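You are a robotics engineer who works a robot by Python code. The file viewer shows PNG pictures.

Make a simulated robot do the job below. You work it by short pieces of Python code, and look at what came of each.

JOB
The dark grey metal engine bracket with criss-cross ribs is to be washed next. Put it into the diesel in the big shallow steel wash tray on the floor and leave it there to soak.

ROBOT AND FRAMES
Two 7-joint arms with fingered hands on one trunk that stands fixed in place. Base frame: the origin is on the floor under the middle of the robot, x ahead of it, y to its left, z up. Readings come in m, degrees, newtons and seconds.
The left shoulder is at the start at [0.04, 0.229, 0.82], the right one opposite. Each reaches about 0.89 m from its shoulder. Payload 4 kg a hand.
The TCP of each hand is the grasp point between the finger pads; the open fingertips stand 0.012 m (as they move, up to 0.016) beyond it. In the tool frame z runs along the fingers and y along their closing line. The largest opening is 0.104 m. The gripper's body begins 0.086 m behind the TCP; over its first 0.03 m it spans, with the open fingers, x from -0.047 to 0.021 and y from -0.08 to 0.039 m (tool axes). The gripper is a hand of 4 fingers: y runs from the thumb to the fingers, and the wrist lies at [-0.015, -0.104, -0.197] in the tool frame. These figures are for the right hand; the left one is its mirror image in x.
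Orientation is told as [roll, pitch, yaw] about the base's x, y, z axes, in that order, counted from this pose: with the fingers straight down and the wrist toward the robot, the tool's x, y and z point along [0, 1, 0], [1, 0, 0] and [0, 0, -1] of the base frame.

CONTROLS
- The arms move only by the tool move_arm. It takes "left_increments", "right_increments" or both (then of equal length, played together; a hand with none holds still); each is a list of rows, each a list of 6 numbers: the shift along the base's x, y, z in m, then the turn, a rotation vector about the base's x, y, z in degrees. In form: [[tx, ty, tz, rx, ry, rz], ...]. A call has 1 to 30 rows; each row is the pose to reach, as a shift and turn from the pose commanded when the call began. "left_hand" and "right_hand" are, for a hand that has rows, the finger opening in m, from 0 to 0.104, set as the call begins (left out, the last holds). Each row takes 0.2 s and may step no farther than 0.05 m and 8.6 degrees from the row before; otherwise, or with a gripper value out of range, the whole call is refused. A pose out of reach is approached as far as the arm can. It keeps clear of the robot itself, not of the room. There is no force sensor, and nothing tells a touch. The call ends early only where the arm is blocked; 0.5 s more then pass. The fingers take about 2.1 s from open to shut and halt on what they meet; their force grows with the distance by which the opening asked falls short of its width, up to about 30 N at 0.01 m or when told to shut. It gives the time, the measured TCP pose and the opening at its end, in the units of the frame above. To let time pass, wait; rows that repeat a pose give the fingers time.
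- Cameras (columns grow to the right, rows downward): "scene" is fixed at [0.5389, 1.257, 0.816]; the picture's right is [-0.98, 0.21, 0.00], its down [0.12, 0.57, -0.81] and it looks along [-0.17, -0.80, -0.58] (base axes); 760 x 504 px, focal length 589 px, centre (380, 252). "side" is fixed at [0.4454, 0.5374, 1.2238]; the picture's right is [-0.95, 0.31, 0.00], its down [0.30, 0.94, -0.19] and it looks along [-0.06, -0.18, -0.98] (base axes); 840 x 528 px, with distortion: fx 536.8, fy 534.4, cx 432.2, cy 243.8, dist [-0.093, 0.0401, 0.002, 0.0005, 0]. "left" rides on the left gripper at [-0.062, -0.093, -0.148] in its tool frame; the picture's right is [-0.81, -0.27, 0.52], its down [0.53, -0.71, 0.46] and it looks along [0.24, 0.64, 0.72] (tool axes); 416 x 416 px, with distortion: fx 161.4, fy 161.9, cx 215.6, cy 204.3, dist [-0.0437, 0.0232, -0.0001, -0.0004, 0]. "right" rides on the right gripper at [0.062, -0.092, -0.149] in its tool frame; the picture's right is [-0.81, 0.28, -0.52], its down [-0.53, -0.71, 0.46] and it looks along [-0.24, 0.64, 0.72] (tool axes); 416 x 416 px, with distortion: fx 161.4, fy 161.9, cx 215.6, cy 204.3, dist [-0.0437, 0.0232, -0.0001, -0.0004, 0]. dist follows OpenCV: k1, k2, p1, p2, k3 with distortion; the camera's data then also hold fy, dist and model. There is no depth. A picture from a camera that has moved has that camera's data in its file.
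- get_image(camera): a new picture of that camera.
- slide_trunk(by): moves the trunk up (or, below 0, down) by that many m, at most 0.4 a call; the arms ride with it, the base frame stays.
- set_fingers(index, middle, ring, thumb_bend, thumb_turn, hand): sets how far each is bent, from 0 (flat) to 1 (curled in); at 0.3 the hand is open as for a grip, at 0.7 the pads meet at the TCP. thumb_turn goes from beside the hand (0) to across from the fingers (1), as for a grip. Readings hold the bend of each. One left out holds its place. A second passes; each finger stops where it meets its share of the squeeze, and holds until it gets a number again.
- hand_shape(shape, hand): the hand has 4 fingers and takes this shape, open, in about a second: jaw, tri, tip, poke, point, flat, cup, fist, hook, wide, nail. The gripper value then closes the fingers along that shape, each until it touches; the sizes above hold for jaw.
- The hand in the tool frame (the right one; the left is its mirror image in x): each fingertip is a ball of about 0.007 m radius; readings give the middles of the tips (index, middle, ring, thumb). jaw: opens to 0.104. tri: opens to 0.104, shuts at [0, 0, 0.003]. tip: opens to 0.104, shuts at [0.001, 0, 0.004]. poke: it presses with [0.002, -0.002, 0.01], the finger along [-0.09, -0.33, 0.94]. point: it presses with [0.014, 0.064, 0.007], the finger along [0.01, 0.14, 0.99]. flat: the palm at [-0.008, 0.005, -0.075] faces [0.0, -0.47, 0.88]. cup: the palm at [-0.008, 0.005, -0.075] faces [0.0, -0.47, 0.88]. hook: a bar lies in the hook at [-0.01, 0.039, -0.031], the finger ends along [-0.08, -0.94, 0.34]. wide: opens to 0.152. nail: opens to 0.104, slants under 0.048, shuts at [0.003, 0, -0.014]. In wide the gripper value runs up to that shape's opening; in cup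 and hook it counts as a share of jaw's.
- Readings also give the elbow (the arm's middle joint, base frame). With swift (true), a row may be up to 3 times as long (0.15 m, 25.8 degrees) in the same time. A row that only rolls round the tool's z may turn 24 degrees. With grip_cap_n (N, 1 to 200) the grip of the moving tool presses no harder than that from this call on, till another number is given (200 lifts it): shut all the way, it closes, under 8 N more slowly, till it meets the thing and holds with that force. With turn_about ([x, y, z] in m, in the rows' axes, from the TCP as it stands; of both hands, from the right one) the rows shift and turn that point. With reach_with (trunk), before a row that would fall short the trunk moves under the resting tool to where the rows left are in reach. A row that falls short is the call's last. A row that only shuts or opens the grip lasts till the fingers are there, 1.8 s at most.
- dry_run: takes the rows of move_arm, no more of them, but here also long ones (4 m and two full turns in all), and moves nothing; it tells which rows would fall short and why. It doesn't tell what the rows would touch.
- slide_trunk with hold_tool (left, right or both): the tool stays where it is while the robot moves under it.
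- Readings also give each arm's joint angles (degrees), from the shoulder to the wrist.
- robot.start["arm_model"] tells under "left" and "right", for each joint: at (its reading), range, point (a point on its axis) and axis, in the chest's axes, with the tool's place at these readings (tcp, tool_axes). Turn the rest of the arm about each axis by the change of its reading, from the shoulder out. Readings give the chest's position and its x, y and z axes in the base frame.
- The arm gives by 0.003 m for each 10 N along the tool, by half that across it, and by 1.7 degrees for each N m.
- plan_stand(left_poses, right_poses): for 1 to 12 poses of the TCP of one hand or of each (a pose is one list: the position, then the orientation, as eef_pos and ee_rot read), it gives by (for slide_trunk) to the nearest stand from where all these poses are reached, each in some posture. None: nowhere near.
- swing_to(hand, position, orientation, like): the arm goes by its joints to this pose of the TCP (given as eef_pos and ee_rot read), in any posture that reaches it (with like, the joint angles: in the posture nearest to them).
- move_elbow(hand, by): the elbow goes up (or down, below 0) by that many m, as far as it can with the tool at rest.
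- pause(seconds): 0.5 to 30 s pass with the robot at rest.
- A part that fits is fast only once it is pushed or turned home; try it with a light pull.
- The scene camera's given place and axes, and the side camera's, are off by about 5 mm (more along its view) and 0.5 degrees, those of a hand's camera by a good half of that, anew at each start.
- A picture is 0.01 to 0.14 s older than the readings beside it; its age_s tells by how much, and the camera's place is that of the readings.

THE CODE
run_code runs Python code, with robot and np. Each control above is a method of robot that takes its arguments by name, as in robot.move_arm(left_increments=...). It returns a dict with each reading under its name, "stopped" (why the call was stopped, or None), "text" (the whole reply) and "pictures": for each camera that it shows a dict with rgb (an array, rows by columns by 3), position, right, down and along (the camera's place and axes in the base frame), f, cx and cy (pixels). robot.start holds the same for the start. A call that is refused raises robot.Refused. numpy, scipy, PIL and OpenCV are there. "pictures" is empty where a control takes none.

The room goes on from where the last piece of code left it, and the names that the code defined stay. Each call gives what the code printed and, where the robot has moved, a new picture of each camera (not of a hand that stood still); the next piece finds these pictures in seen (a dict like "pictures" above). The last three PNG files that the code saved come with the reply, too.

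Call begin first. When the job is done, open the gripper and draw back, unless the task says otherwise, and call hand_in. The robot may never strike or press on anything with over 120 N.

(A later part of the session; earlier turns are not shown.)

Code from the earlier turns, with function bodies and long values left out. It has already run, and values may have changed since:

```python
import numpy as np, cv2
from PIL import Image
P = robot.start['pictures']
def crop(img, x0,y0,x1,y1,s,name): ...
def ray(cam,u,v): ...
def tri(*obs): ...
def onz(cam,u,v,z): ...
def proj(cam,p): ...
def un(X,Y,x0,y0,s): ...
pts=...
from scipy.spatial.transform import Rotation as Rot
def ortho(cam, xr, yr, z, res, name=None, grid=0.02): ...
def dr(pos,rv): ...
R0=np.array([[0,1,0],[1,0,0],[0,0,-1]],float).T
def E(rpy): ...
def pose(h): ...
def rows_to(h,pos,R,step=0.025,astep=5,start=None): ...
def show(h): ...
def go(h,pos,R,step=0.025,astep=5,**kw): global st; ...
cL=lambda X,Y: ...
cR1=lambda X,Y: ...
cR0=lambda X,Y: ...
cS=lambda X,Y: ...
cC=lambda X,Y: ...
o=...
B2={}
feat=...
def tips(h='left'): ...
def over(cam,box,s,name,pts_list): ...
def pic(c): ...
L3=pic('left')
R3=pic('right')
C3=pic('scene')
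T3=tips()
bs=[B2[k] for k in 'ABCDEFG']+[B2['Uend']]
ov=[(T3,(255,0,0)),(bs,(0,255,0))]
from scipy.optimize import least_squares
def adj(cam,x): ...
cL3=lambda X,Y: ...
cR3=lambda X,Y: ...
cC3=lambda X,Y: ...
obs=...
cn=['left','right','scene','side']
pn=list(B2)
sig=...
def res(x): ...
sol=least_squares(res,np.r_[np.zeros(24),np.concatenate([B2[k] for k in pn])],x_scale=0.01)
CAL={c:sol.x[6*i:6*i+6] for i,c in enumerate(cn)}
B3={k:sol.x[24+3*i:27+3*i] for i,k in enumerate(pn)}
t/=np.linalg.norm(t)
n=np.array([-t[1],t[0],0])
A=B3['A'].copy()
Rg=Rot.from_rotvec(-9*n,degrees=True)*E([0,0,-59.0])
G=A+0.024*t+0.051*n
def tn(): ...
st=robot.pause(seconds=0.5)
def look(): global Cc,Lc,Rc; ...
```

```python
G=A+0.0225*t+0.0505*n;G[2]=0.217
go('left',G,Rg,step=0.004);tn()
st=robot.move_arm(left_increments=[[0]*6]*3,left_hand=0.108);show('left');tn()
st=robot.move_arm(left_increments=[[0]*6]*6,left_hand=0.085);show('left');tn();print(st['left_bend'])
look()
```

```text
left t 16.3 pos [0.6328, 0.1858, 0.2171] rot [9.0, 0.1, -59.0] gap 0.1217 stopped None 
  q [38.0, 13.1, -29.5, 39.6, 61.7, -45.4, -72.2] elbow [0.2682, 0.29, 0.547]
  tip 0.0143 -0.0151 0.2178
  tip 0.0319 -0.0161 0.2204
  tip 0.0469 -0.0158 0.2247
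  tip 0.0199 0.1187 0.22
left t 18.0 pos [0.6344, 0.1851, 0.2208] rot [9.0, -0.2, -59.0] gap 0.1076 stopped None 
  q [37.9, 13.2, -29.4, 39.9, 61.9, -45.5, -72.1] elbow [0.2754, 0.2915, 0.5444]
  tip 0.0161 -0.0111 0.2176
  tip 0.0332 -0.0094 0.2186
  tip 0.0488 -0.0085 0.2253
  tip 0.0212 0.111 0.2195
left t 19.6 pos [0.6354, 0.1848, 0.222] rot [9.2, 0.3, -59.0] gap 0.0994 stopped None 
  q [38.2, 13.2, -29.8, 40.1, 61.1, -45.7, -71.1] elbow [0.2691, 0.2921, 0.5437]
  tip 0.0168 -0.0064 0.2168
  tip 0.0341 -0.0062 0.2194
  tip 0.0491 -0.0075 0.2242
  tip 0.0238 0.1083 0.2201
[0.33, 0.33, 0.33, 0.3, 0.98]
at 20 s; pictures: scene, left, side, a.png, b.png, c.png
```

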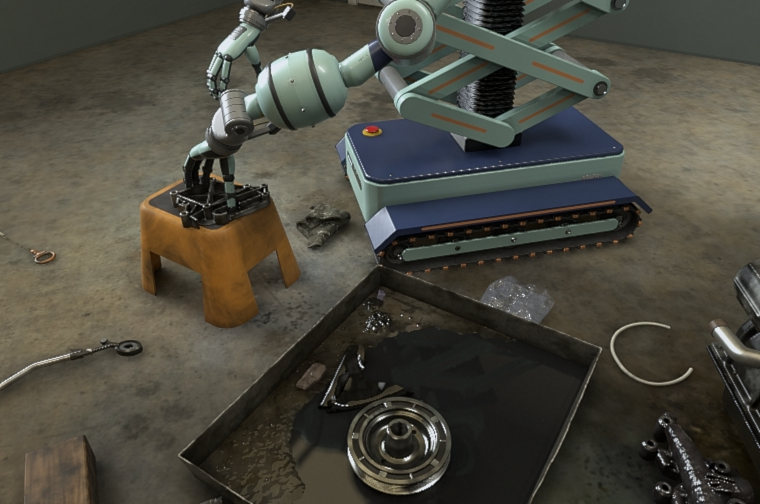

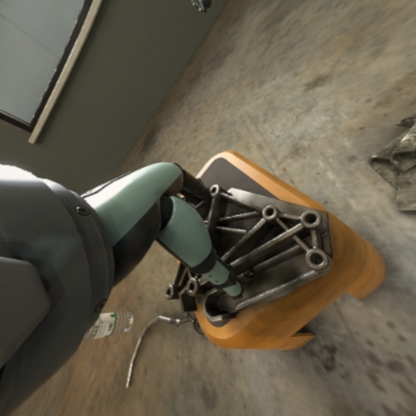

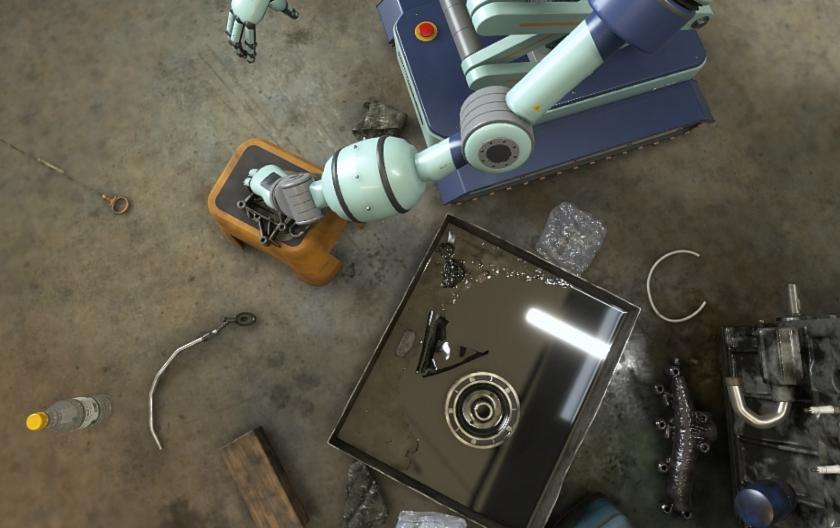

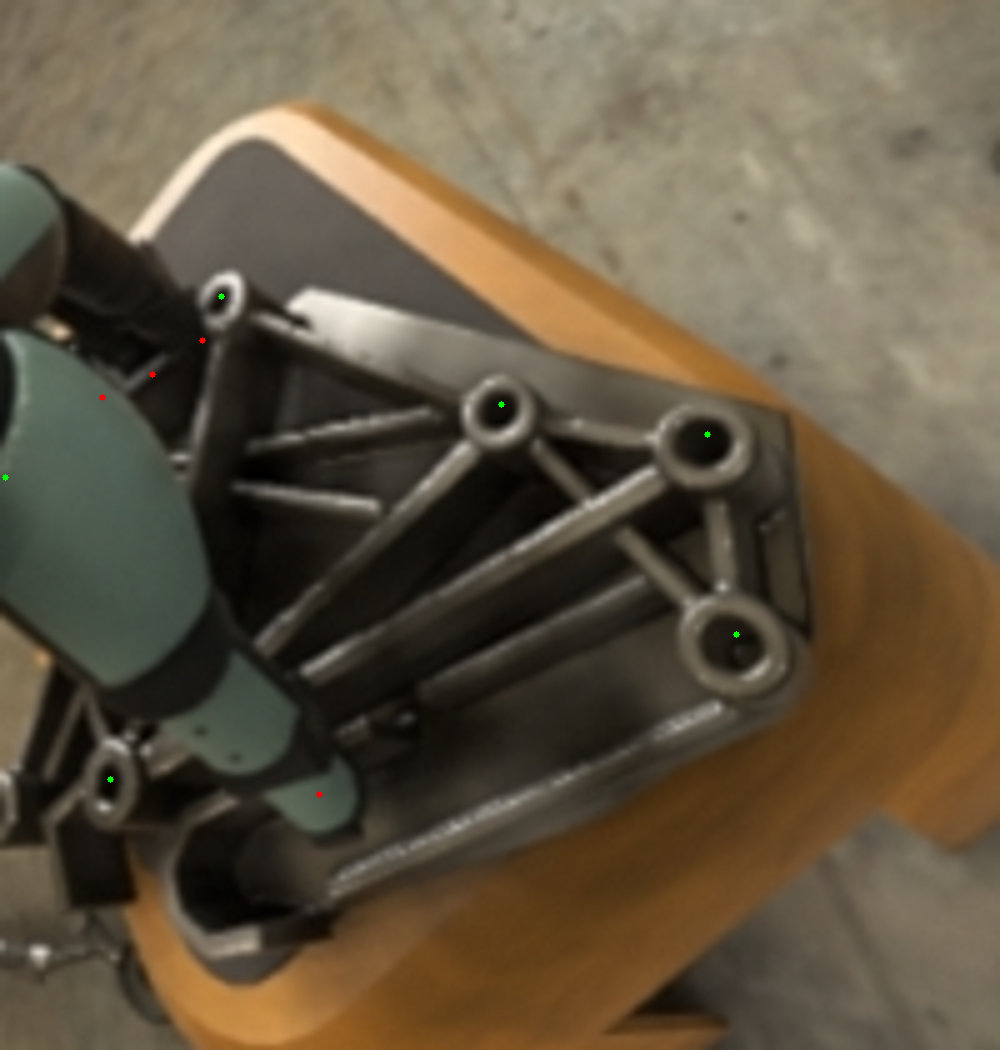

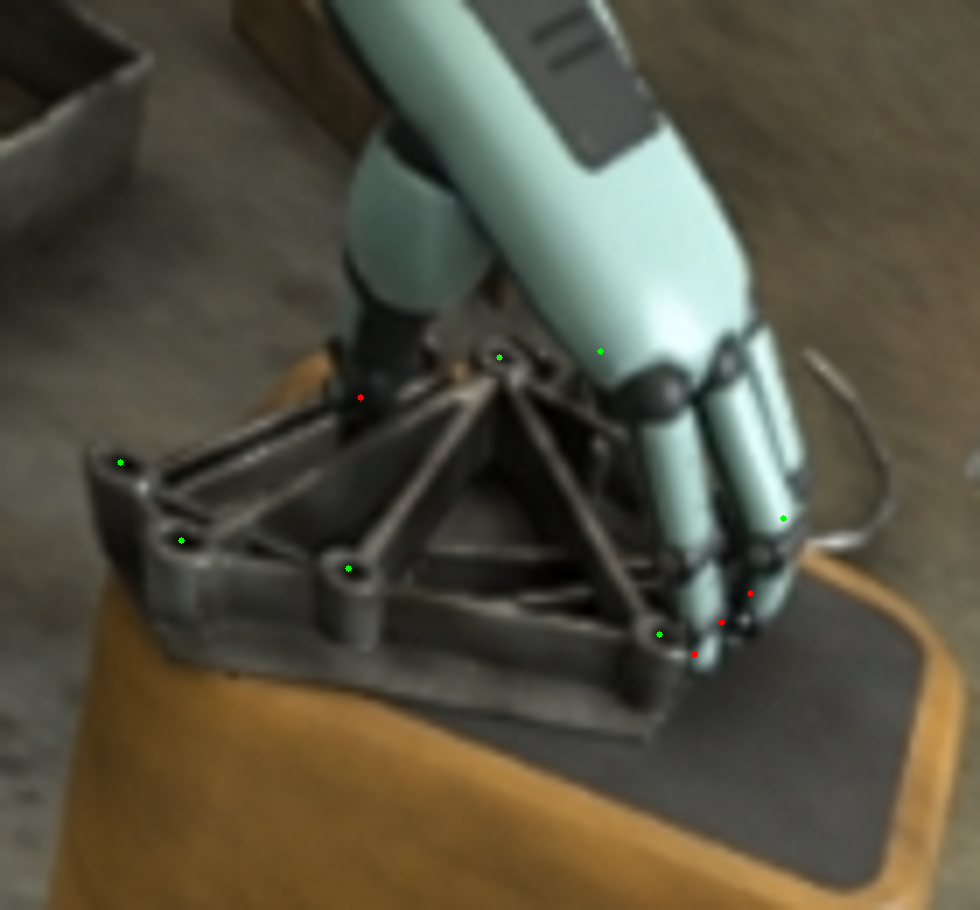

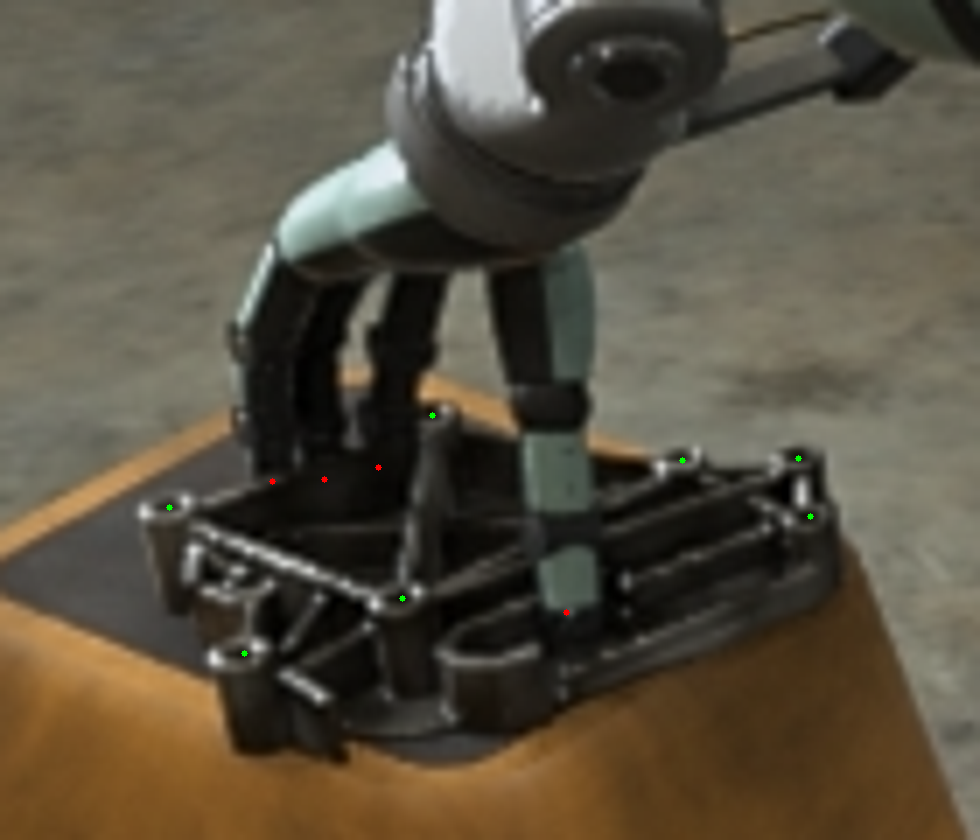

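```python
st=robot.move_arm(left_increments=[[0]*6]*3,left_hand=0.110);show('left');tn()
dz=0.2145-tips()[3][2];print(dz)
st=robot.move_arm(left_increments=[[0,0,dz/2,0,0,0],[0,0,dz,0,0,0],[0,0,dz,0,0,0]]);show('left');tn()
st=robot.move_arm(left_increments=[[0]*6]*6,left_hand=0.083);show('left');tn();print(st['left_bend'])
look()
```

```text
left t 21.5 pos [0.6337, 0.1851, 0.2189] rot [8.9, -0.4, -59.0] gap 0.1107 stopped None 
  q [37.8, 13.1, -29.2, 39.6, 62.2, -45.3, -72.8] elbow [0.2679, 0.2902, 0.5414]
  tip 0.016 -0.0099 0.2163
  tip 0.032 -0.0098 0.2184
  tip 0.049 -0.0113 0.2239
  tip 0.0224 0.1125 0.2189
-0.004394714565588598
left t 22.6 pos [0.6331, 0.185, 0.2142] rot [8.9, -0.4, -58.9] gap 0.1093 stopped None 
  q [38.0, 12.7, -28.9, 38.4, 62.7, -44.8, -73.9] elbow [0.27, 0.2897, 0.5463]
  tip 0.0158 -0.0083 0.2119
  tip 0.032 -0.0081 0.2136
  tip 0.0482 -0.0072 0.2187
  tip 0.021 0.1108 0.2138
left t 24.1 pos [0.6359, 0.185, 0.2169] rot [9.1, -0.8, -58.9] gap 0.0928 stopped None 
  q [38.0, 12.8, -29.0, 38.9, 62.6, -45.0, -73.4] elbow [0.2692, 0.2897, 0.5464]
  tip 0.0183 -0.0046 0.2135
  tip 0.034 -0.0049 0.2158
  tip 0.0505 -0.0051 0.2221
  tip 0.0219 0.1067 0.2135
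[0.35, 0.34, 0.34, 0.3, 0.97]
at 24 s; pictures: scene, left, side, a.png, b.png, c.png
```

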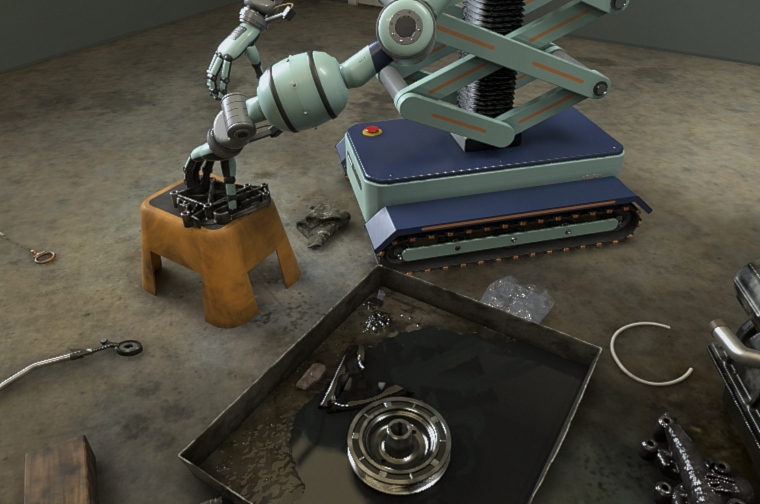

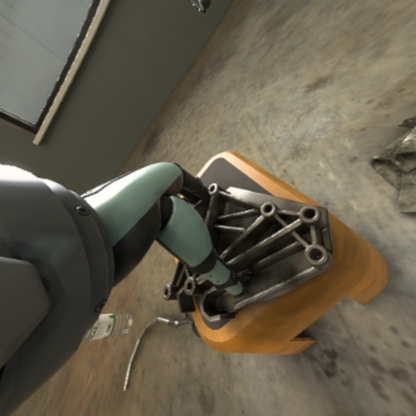

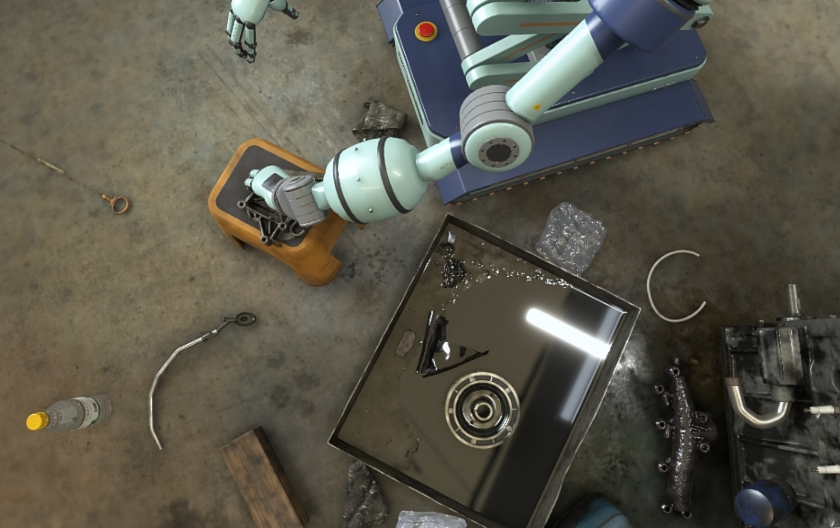

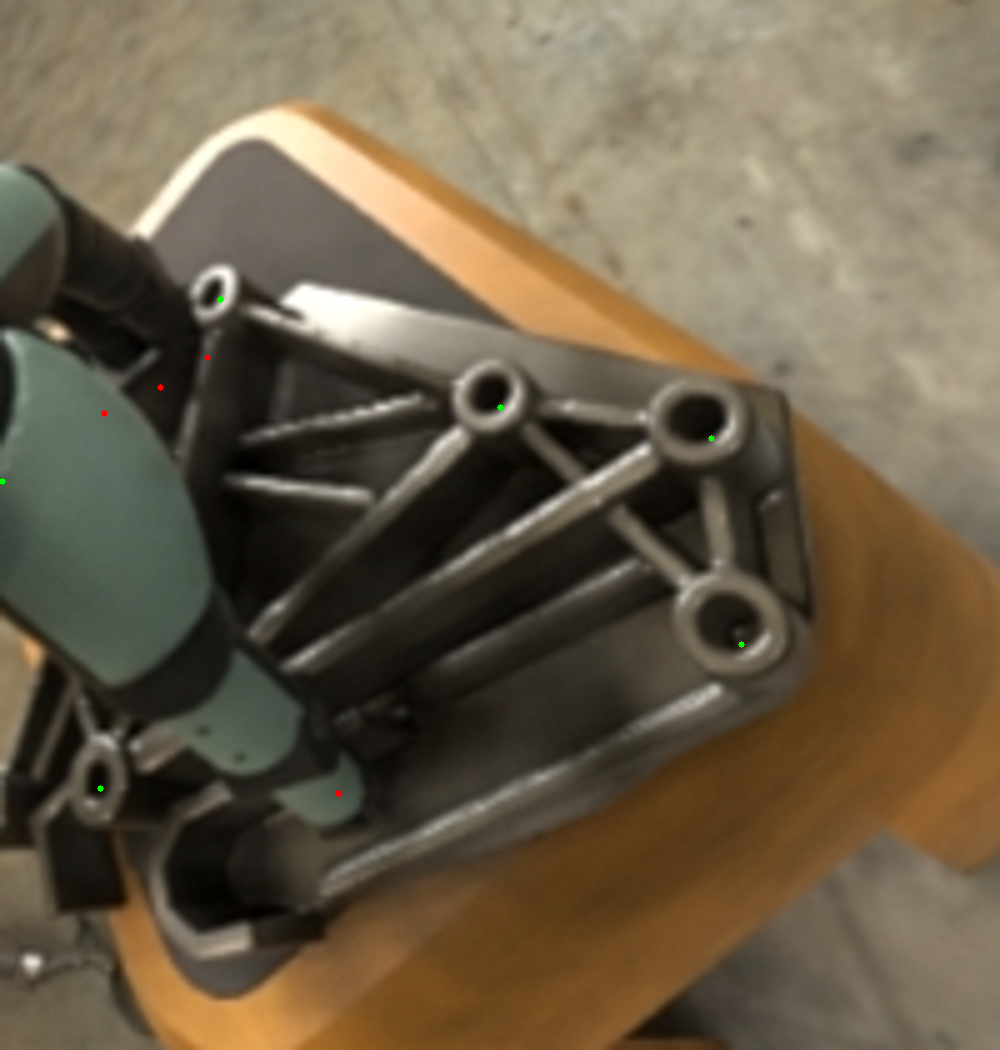

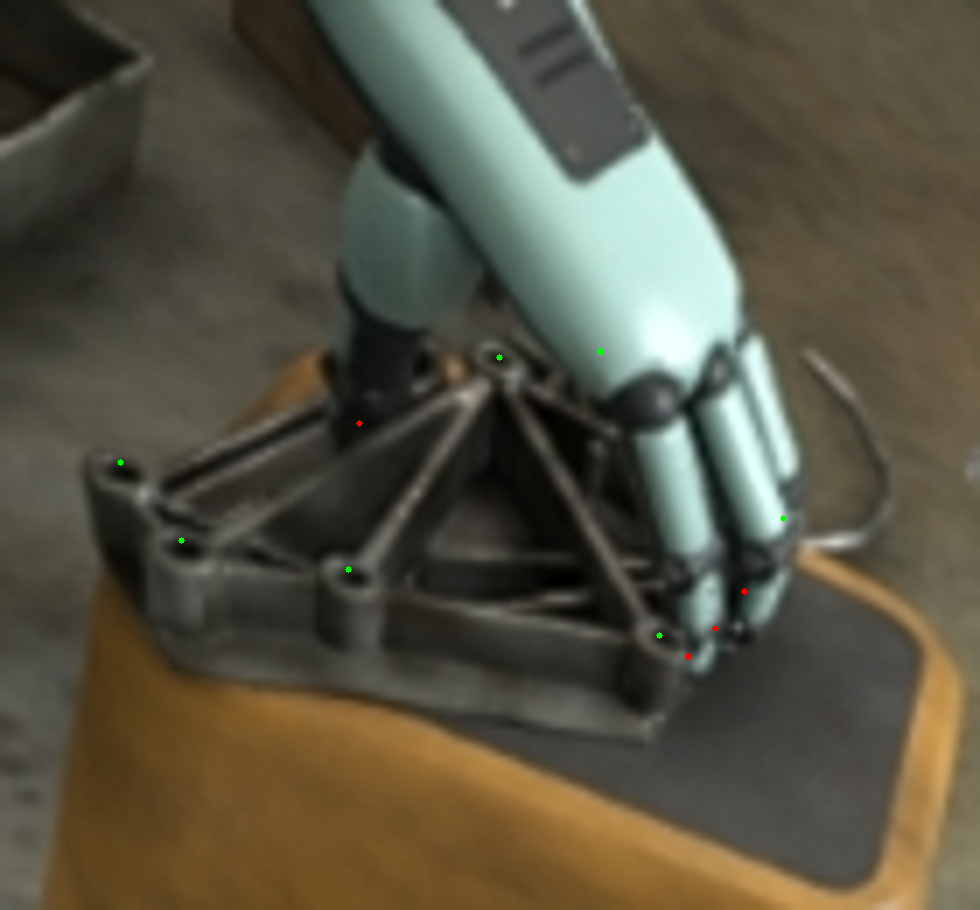

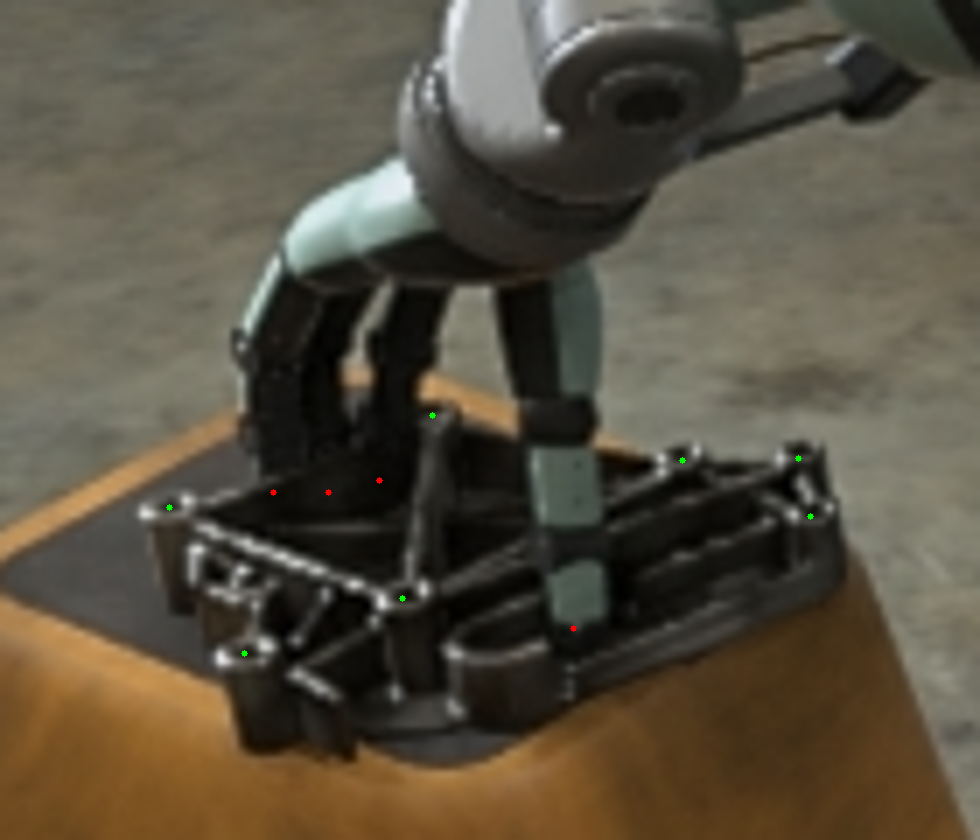

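```python
pG,rG=pose('left')
Lg=Lc
st=robot.move_arm(left_increments=[[0,0,z,0,0,0] for z in (0.003,0.006,0.01,0.015,0.02)]);show('left');tn()
st=robot.pause(seconds=1.5);show('left');print(st['left_bend'])
look()
```

```text
left t 25.9 pos [0.6366, 0.1845, 0.2386] rot [9.2, -0.2, -58.9] gap 0.079 stopped stopped in row 5 (left hand): the arm was blocked; the commanded pose is now the measured one 
  q [37.0, 14.9, -29.9, 45.8, 59.6, -47.7, -67.1] elbow [0.2635, 0.3041, 0.5444]
  tip 0.0182 0.0045 0.2326
  tip 0.0335 0.0092 0.2365
  tip 0.0499 0.0063 0.2435
  tip 0.0232 0.0802 0.2339
left t 27.4 pos [0.6366, 0.1843, 0.2385] rot [9.2, -0.1, -58.9] gap 0.0819 stopped None 
  q [37.1, 14.8, -30.0, 45.7, 59.6, -47.8, -67.1] elbow [0.2621, 0.3012, 0.5413]
[0.38, 0.39, 0.38, 0.39, 0.99]
at 28 s; pictures: scene, left, side, a.png, b.png, c.png
```

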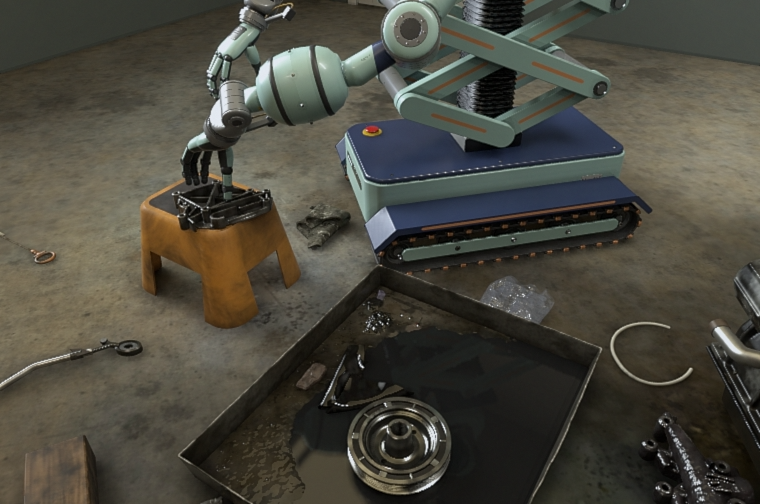

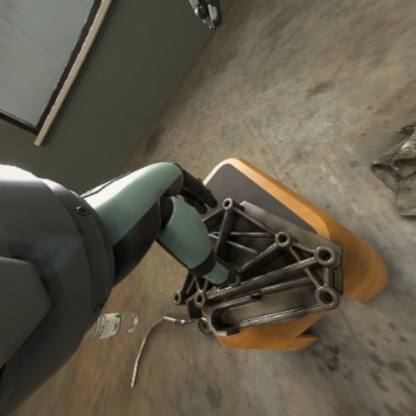

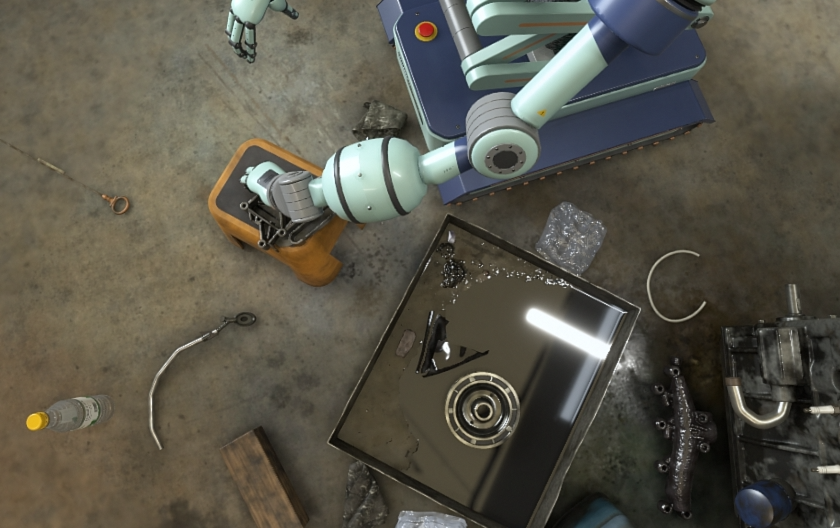

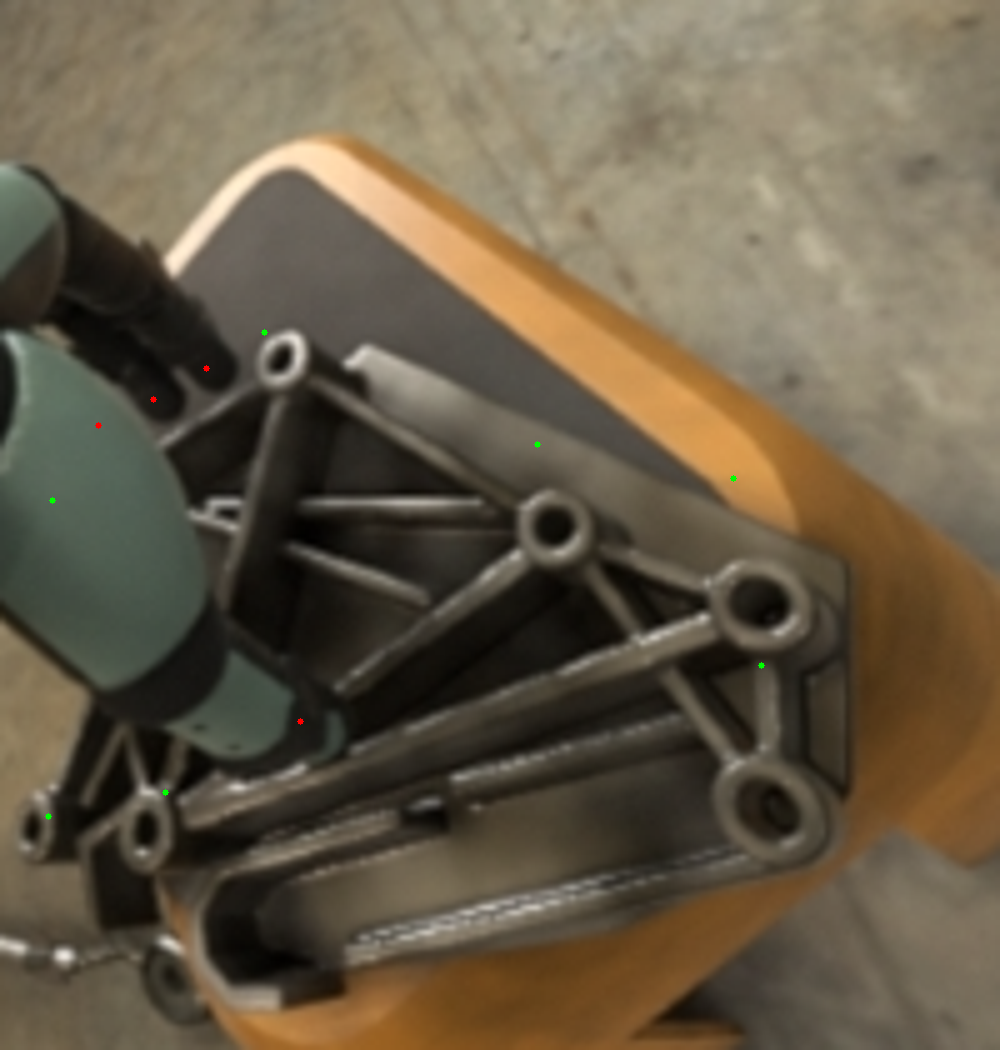

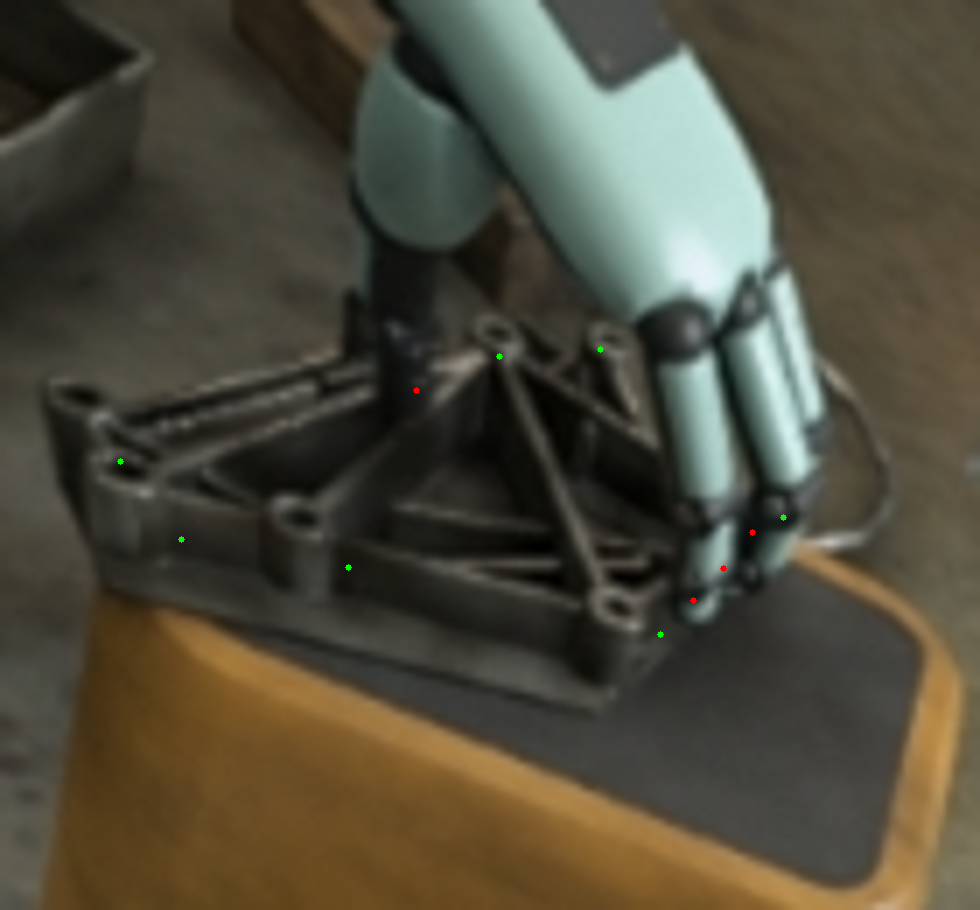

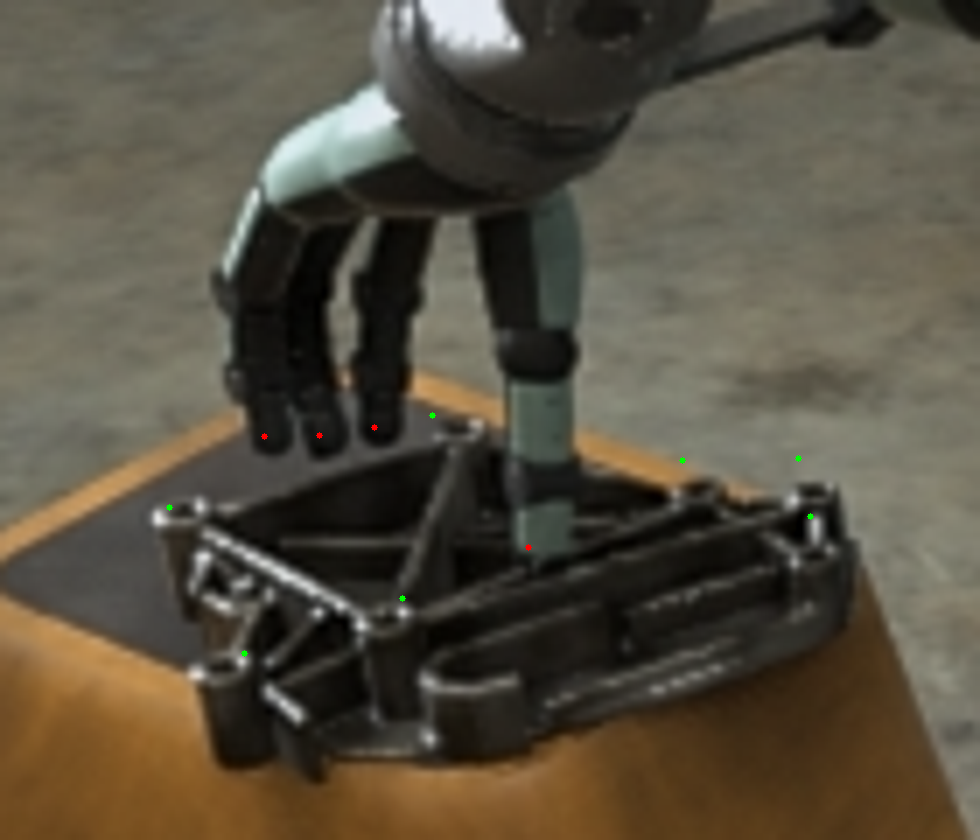

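```python
st=robot.move_arm(left_increments=[[0,0,z,0,0,0] for z in (0.004,0.01,0.02,0.035,0.05)]);show('left');tn()
La=adj(pic('left'),CAL['left'])
go('left',[0.60,0.31,0.30],E([0,0,-15]))
Lb=adj(pic('left'),CAL['left']);Rb=adj(pic('right'),CAL['right']);Sb=adj(pic('side'),CAL['side']);Cb=adj(pic('scene'),CAL['scene'])
crop(La['rgb'],170,180,370,350,5,'a.png')
crop(Lb['rgb'],206,112,386,282,6,'b.png')
crop(Rb['rgb'],60,80,200,180,8,'c.png')
```

```text
left t 29.3 pos [0.6359, 0.1837, 0.2879] rot [9.1, -0.3, -59.0] gap 0.082 stopped None 
  q [35.6, 19.0, -30.3, 59.2, 56.0, -54.1, -56.9] elbow [0.2539, 0.325, 0.5434]
  tip 0.0169 -0.0015 0.2833
  tip 0.0343 -0.0009 0.2861
  tip 0.0502 -0.001 0.2919
  tip 0.0222 0.0974 0.2853
left t 32.0 pos [0.6001, 0.3108, 0.2999] rot [0.3, 0.0, -14.8] gap 0.082 stopped None 
  q [21.3, 27.3, -16.1, 77.0, 35.5, -54.6, -8.6] elbow [0.1792, 0.3773, 0.5189]
at 32 s; pictures: scene, left, side, a.png, b.png, c.png
```

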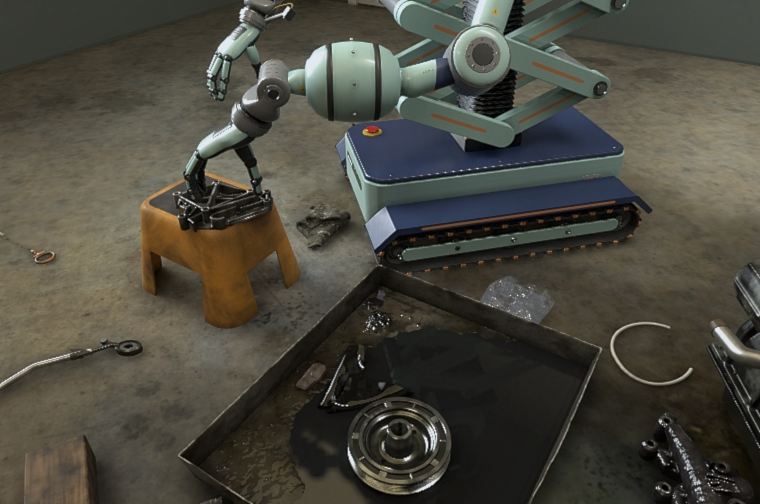

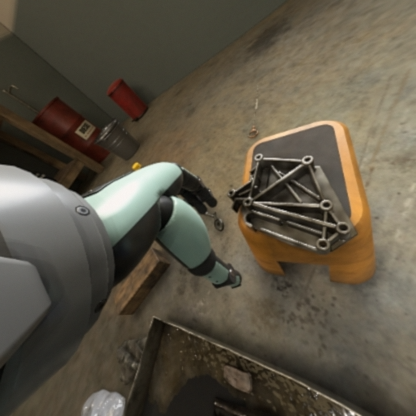

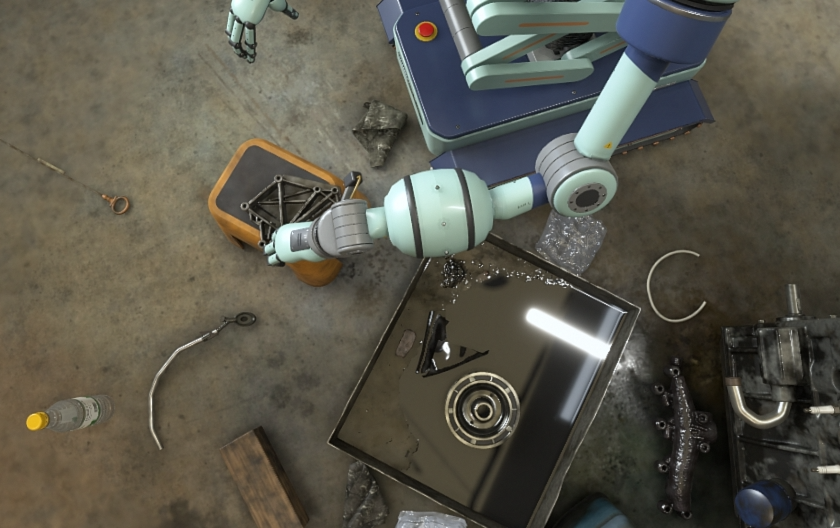

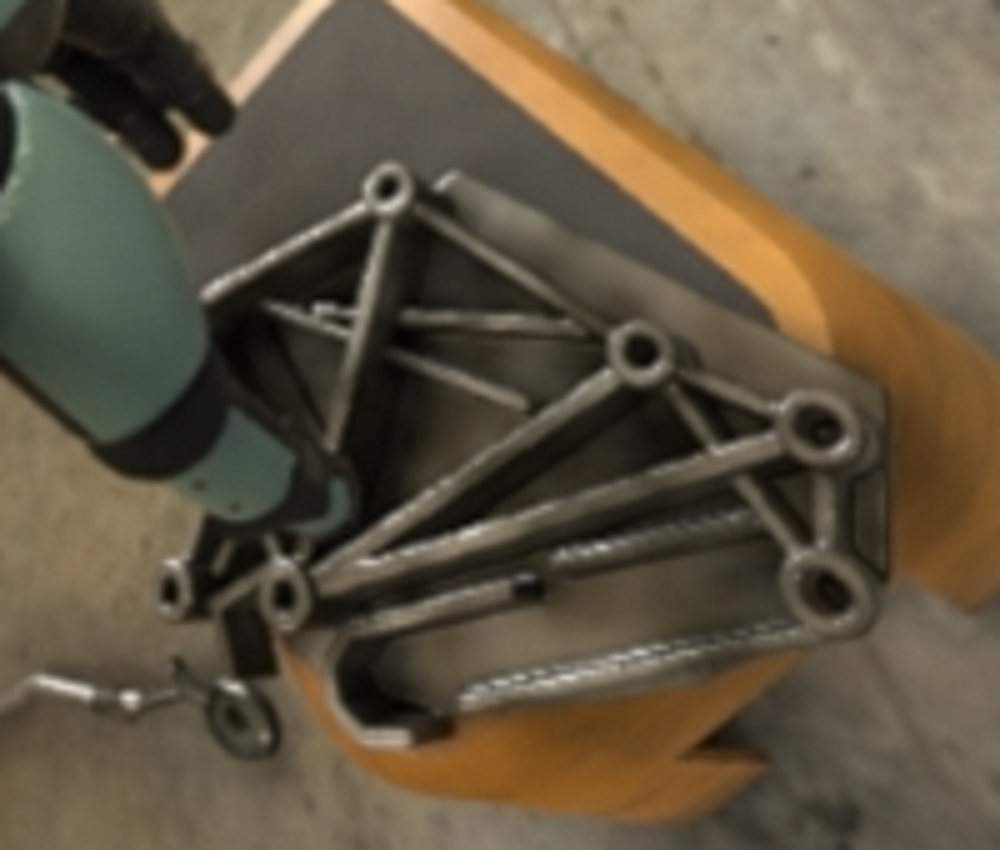

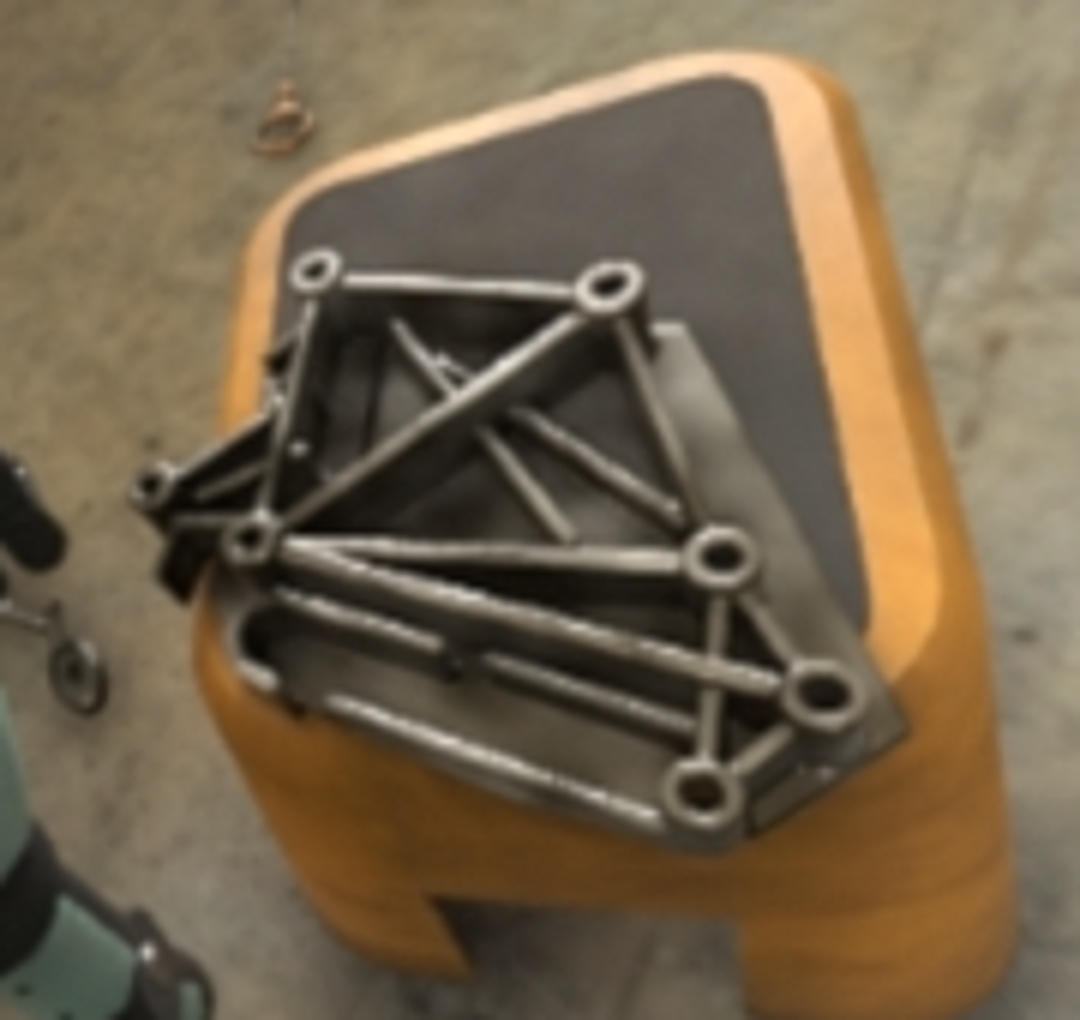

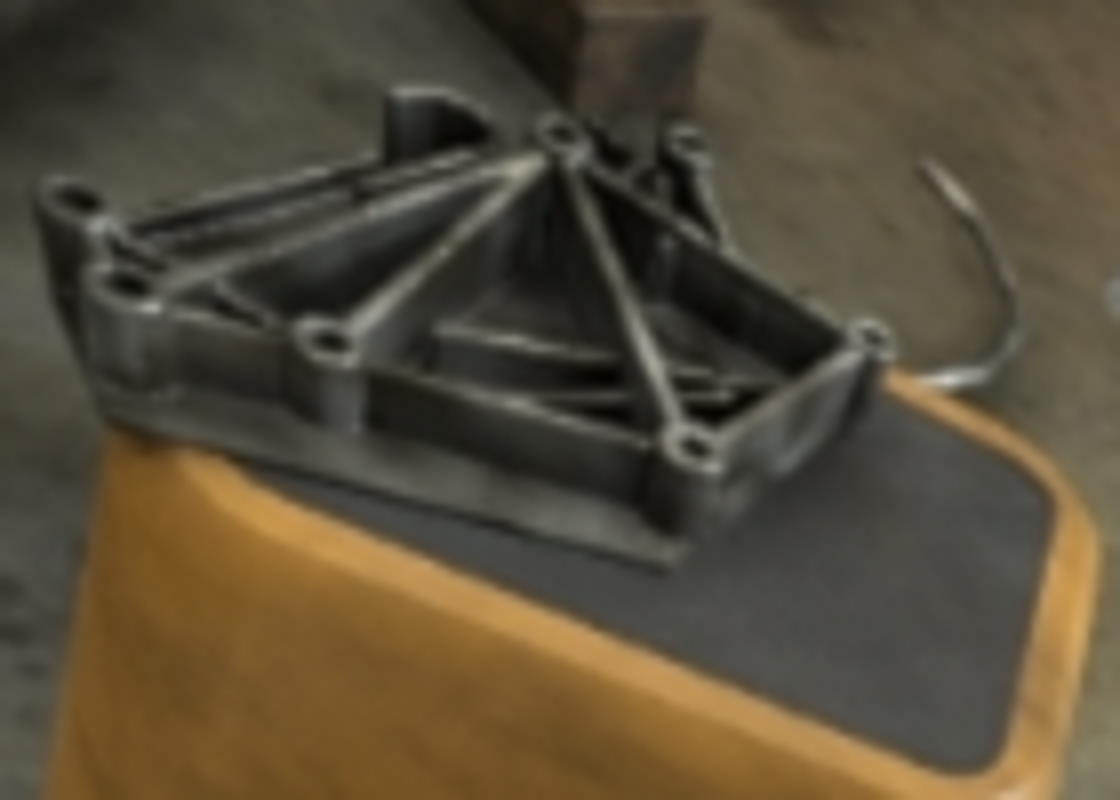

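```python
cLa=lambda X,Y:(La,*un(X,Y,170,180,5));cLb=lambda X,Y:(Lb,*un(X,Y,206,112,6));cRb=lambda X,Y:(Rb,*un(X,Y,60,80,8))
o2={'A':[(388,187),(608,285),(692,446)],'B':[None,(316,270),(870,338)],'C':[(286,597),(250,538),(560,133)],'D':[(174,591),(152,485),(686,141)],'E':[(640,352),(722,556),(328,341)],'F':[(816,428),(821,692),(125,286)],'G':[(826,591),(701,791),(73,198)],
 'low1_end':[(524,404),(572,535),(437,325)],'low2_start':[(318,306),(437,357),(735,383)]}
B4={}
for k,(a,b,c) in o2.items():
    ob=[cLb(*b),cRb(*c)]+([cLa(*a)] if a else [])
    p,e=tri(*ob);B4[k]=p;print(k,p,np.round(e,4),p-B3[k] if k in B3 else '')
ks='ABCDEFG'
X=np.array([B3[k] for k in ks]);Y=np.array([B4[k] for k in ks])
Rr,rs=Rot.align_vectors(Y-Y.mean(0),X-X.mean(0));print(Rr.as_rotvec(degrees=True),rs,Y.mean(0)-X.mean(0))
def mv(p): return Rr.apply(p-X.mean(0))+Y.mean(0)
poly=[(-0.0125,-0.009),(0.09,-0.003),(0.088,0.02),(0.085,0.045),(0.112,0.08),(0.075,0.10),(0.05,0.127),(-0.055,0.125),(-0.079,0.085)]
pw=np.array([mv(B3['A']+a*t+b*n) for a,b in poly])
m=cv2.moments((pw[:,:2]*1000).astype(np.float32));print('plate centroid',m['m10']/m['m00'],m['m01']/m['m00'],'area mm2',m['m00'])
ribs=['AB','BC','AC','AE','CE','CF','EF','FG','EG','CD']
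W=0;Cm=0
for r in ribs:
    L=np.linalg.norm(B4[r[0]]-B4[r[1]]);W+=L;Cm=Cm+L*(B4[r[0]]+B4[r[1]])/2
print('rib centroid',Cm/W,W,'boss centroid',Y.mean(0))
ortho(La,(0.51,0.76),(0.10,0.32),0.226,0.00025,'a.png',0.02)
ortho(Lb,(0.51,0.76),(0.10,0.32),0.226,0.00025,'b.png',0.02)
ortho(Sb,(0.51,0.76),(0.10,0.32),0.226,0.00025,'c.png',0.02)
```

```text
A [0.6325 0.1448 0.2309] [0.0011 0.0012 0.0001] [-0.0091  0.0136  0.0008]
B [0.7075 0.1791 0.2329] [0.0009 0.0009] [-0.0055  0.0049  0.0008]
C [0.6512 0.2535 0.2338] [0.001  0.0003 0.0008] [0.0031 0.0122 0.0007]
D [0.6933 0.2612 0.23  ] [0.0011 0.0003 0.0009] [0.0037 0.0069 0.001 ]
E [0.5673 0.1875 0.2251] [0.0011 0.0011 0.0006] [-0.0043  0.0213 -0.0004]
F [0.5355 0.2008 0.2266] [0.0013 0.0013 0.0006] [-0.003   0.0254 -0.0003]
G [0.5372 0.2292 0.2235] [0.0012 0.0013 0.0004] [-0.      0.0252 -0.0001]
low1_end [0.5966 0.1998 0.2187] [0.0013 0.0009 0.0008] 
low2_start [0.6637 0.177  0.2182] [0.0006 0.0013 0.0017] 
[ 0.055  -0.4419 -6.6122] 0.00153098843151153 [-0.0022  0.0156  0.0004]
plate centroid 621.0895338016765 208.445201121401 area mm2 18431.944669057615
rib centroid [0.62   0.2059 0.2301] 0.7561725419231494 boss centroid [0.6178 0.208  0.229 ]
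at 32 s; pictures: a.png, b.png, c.png
```

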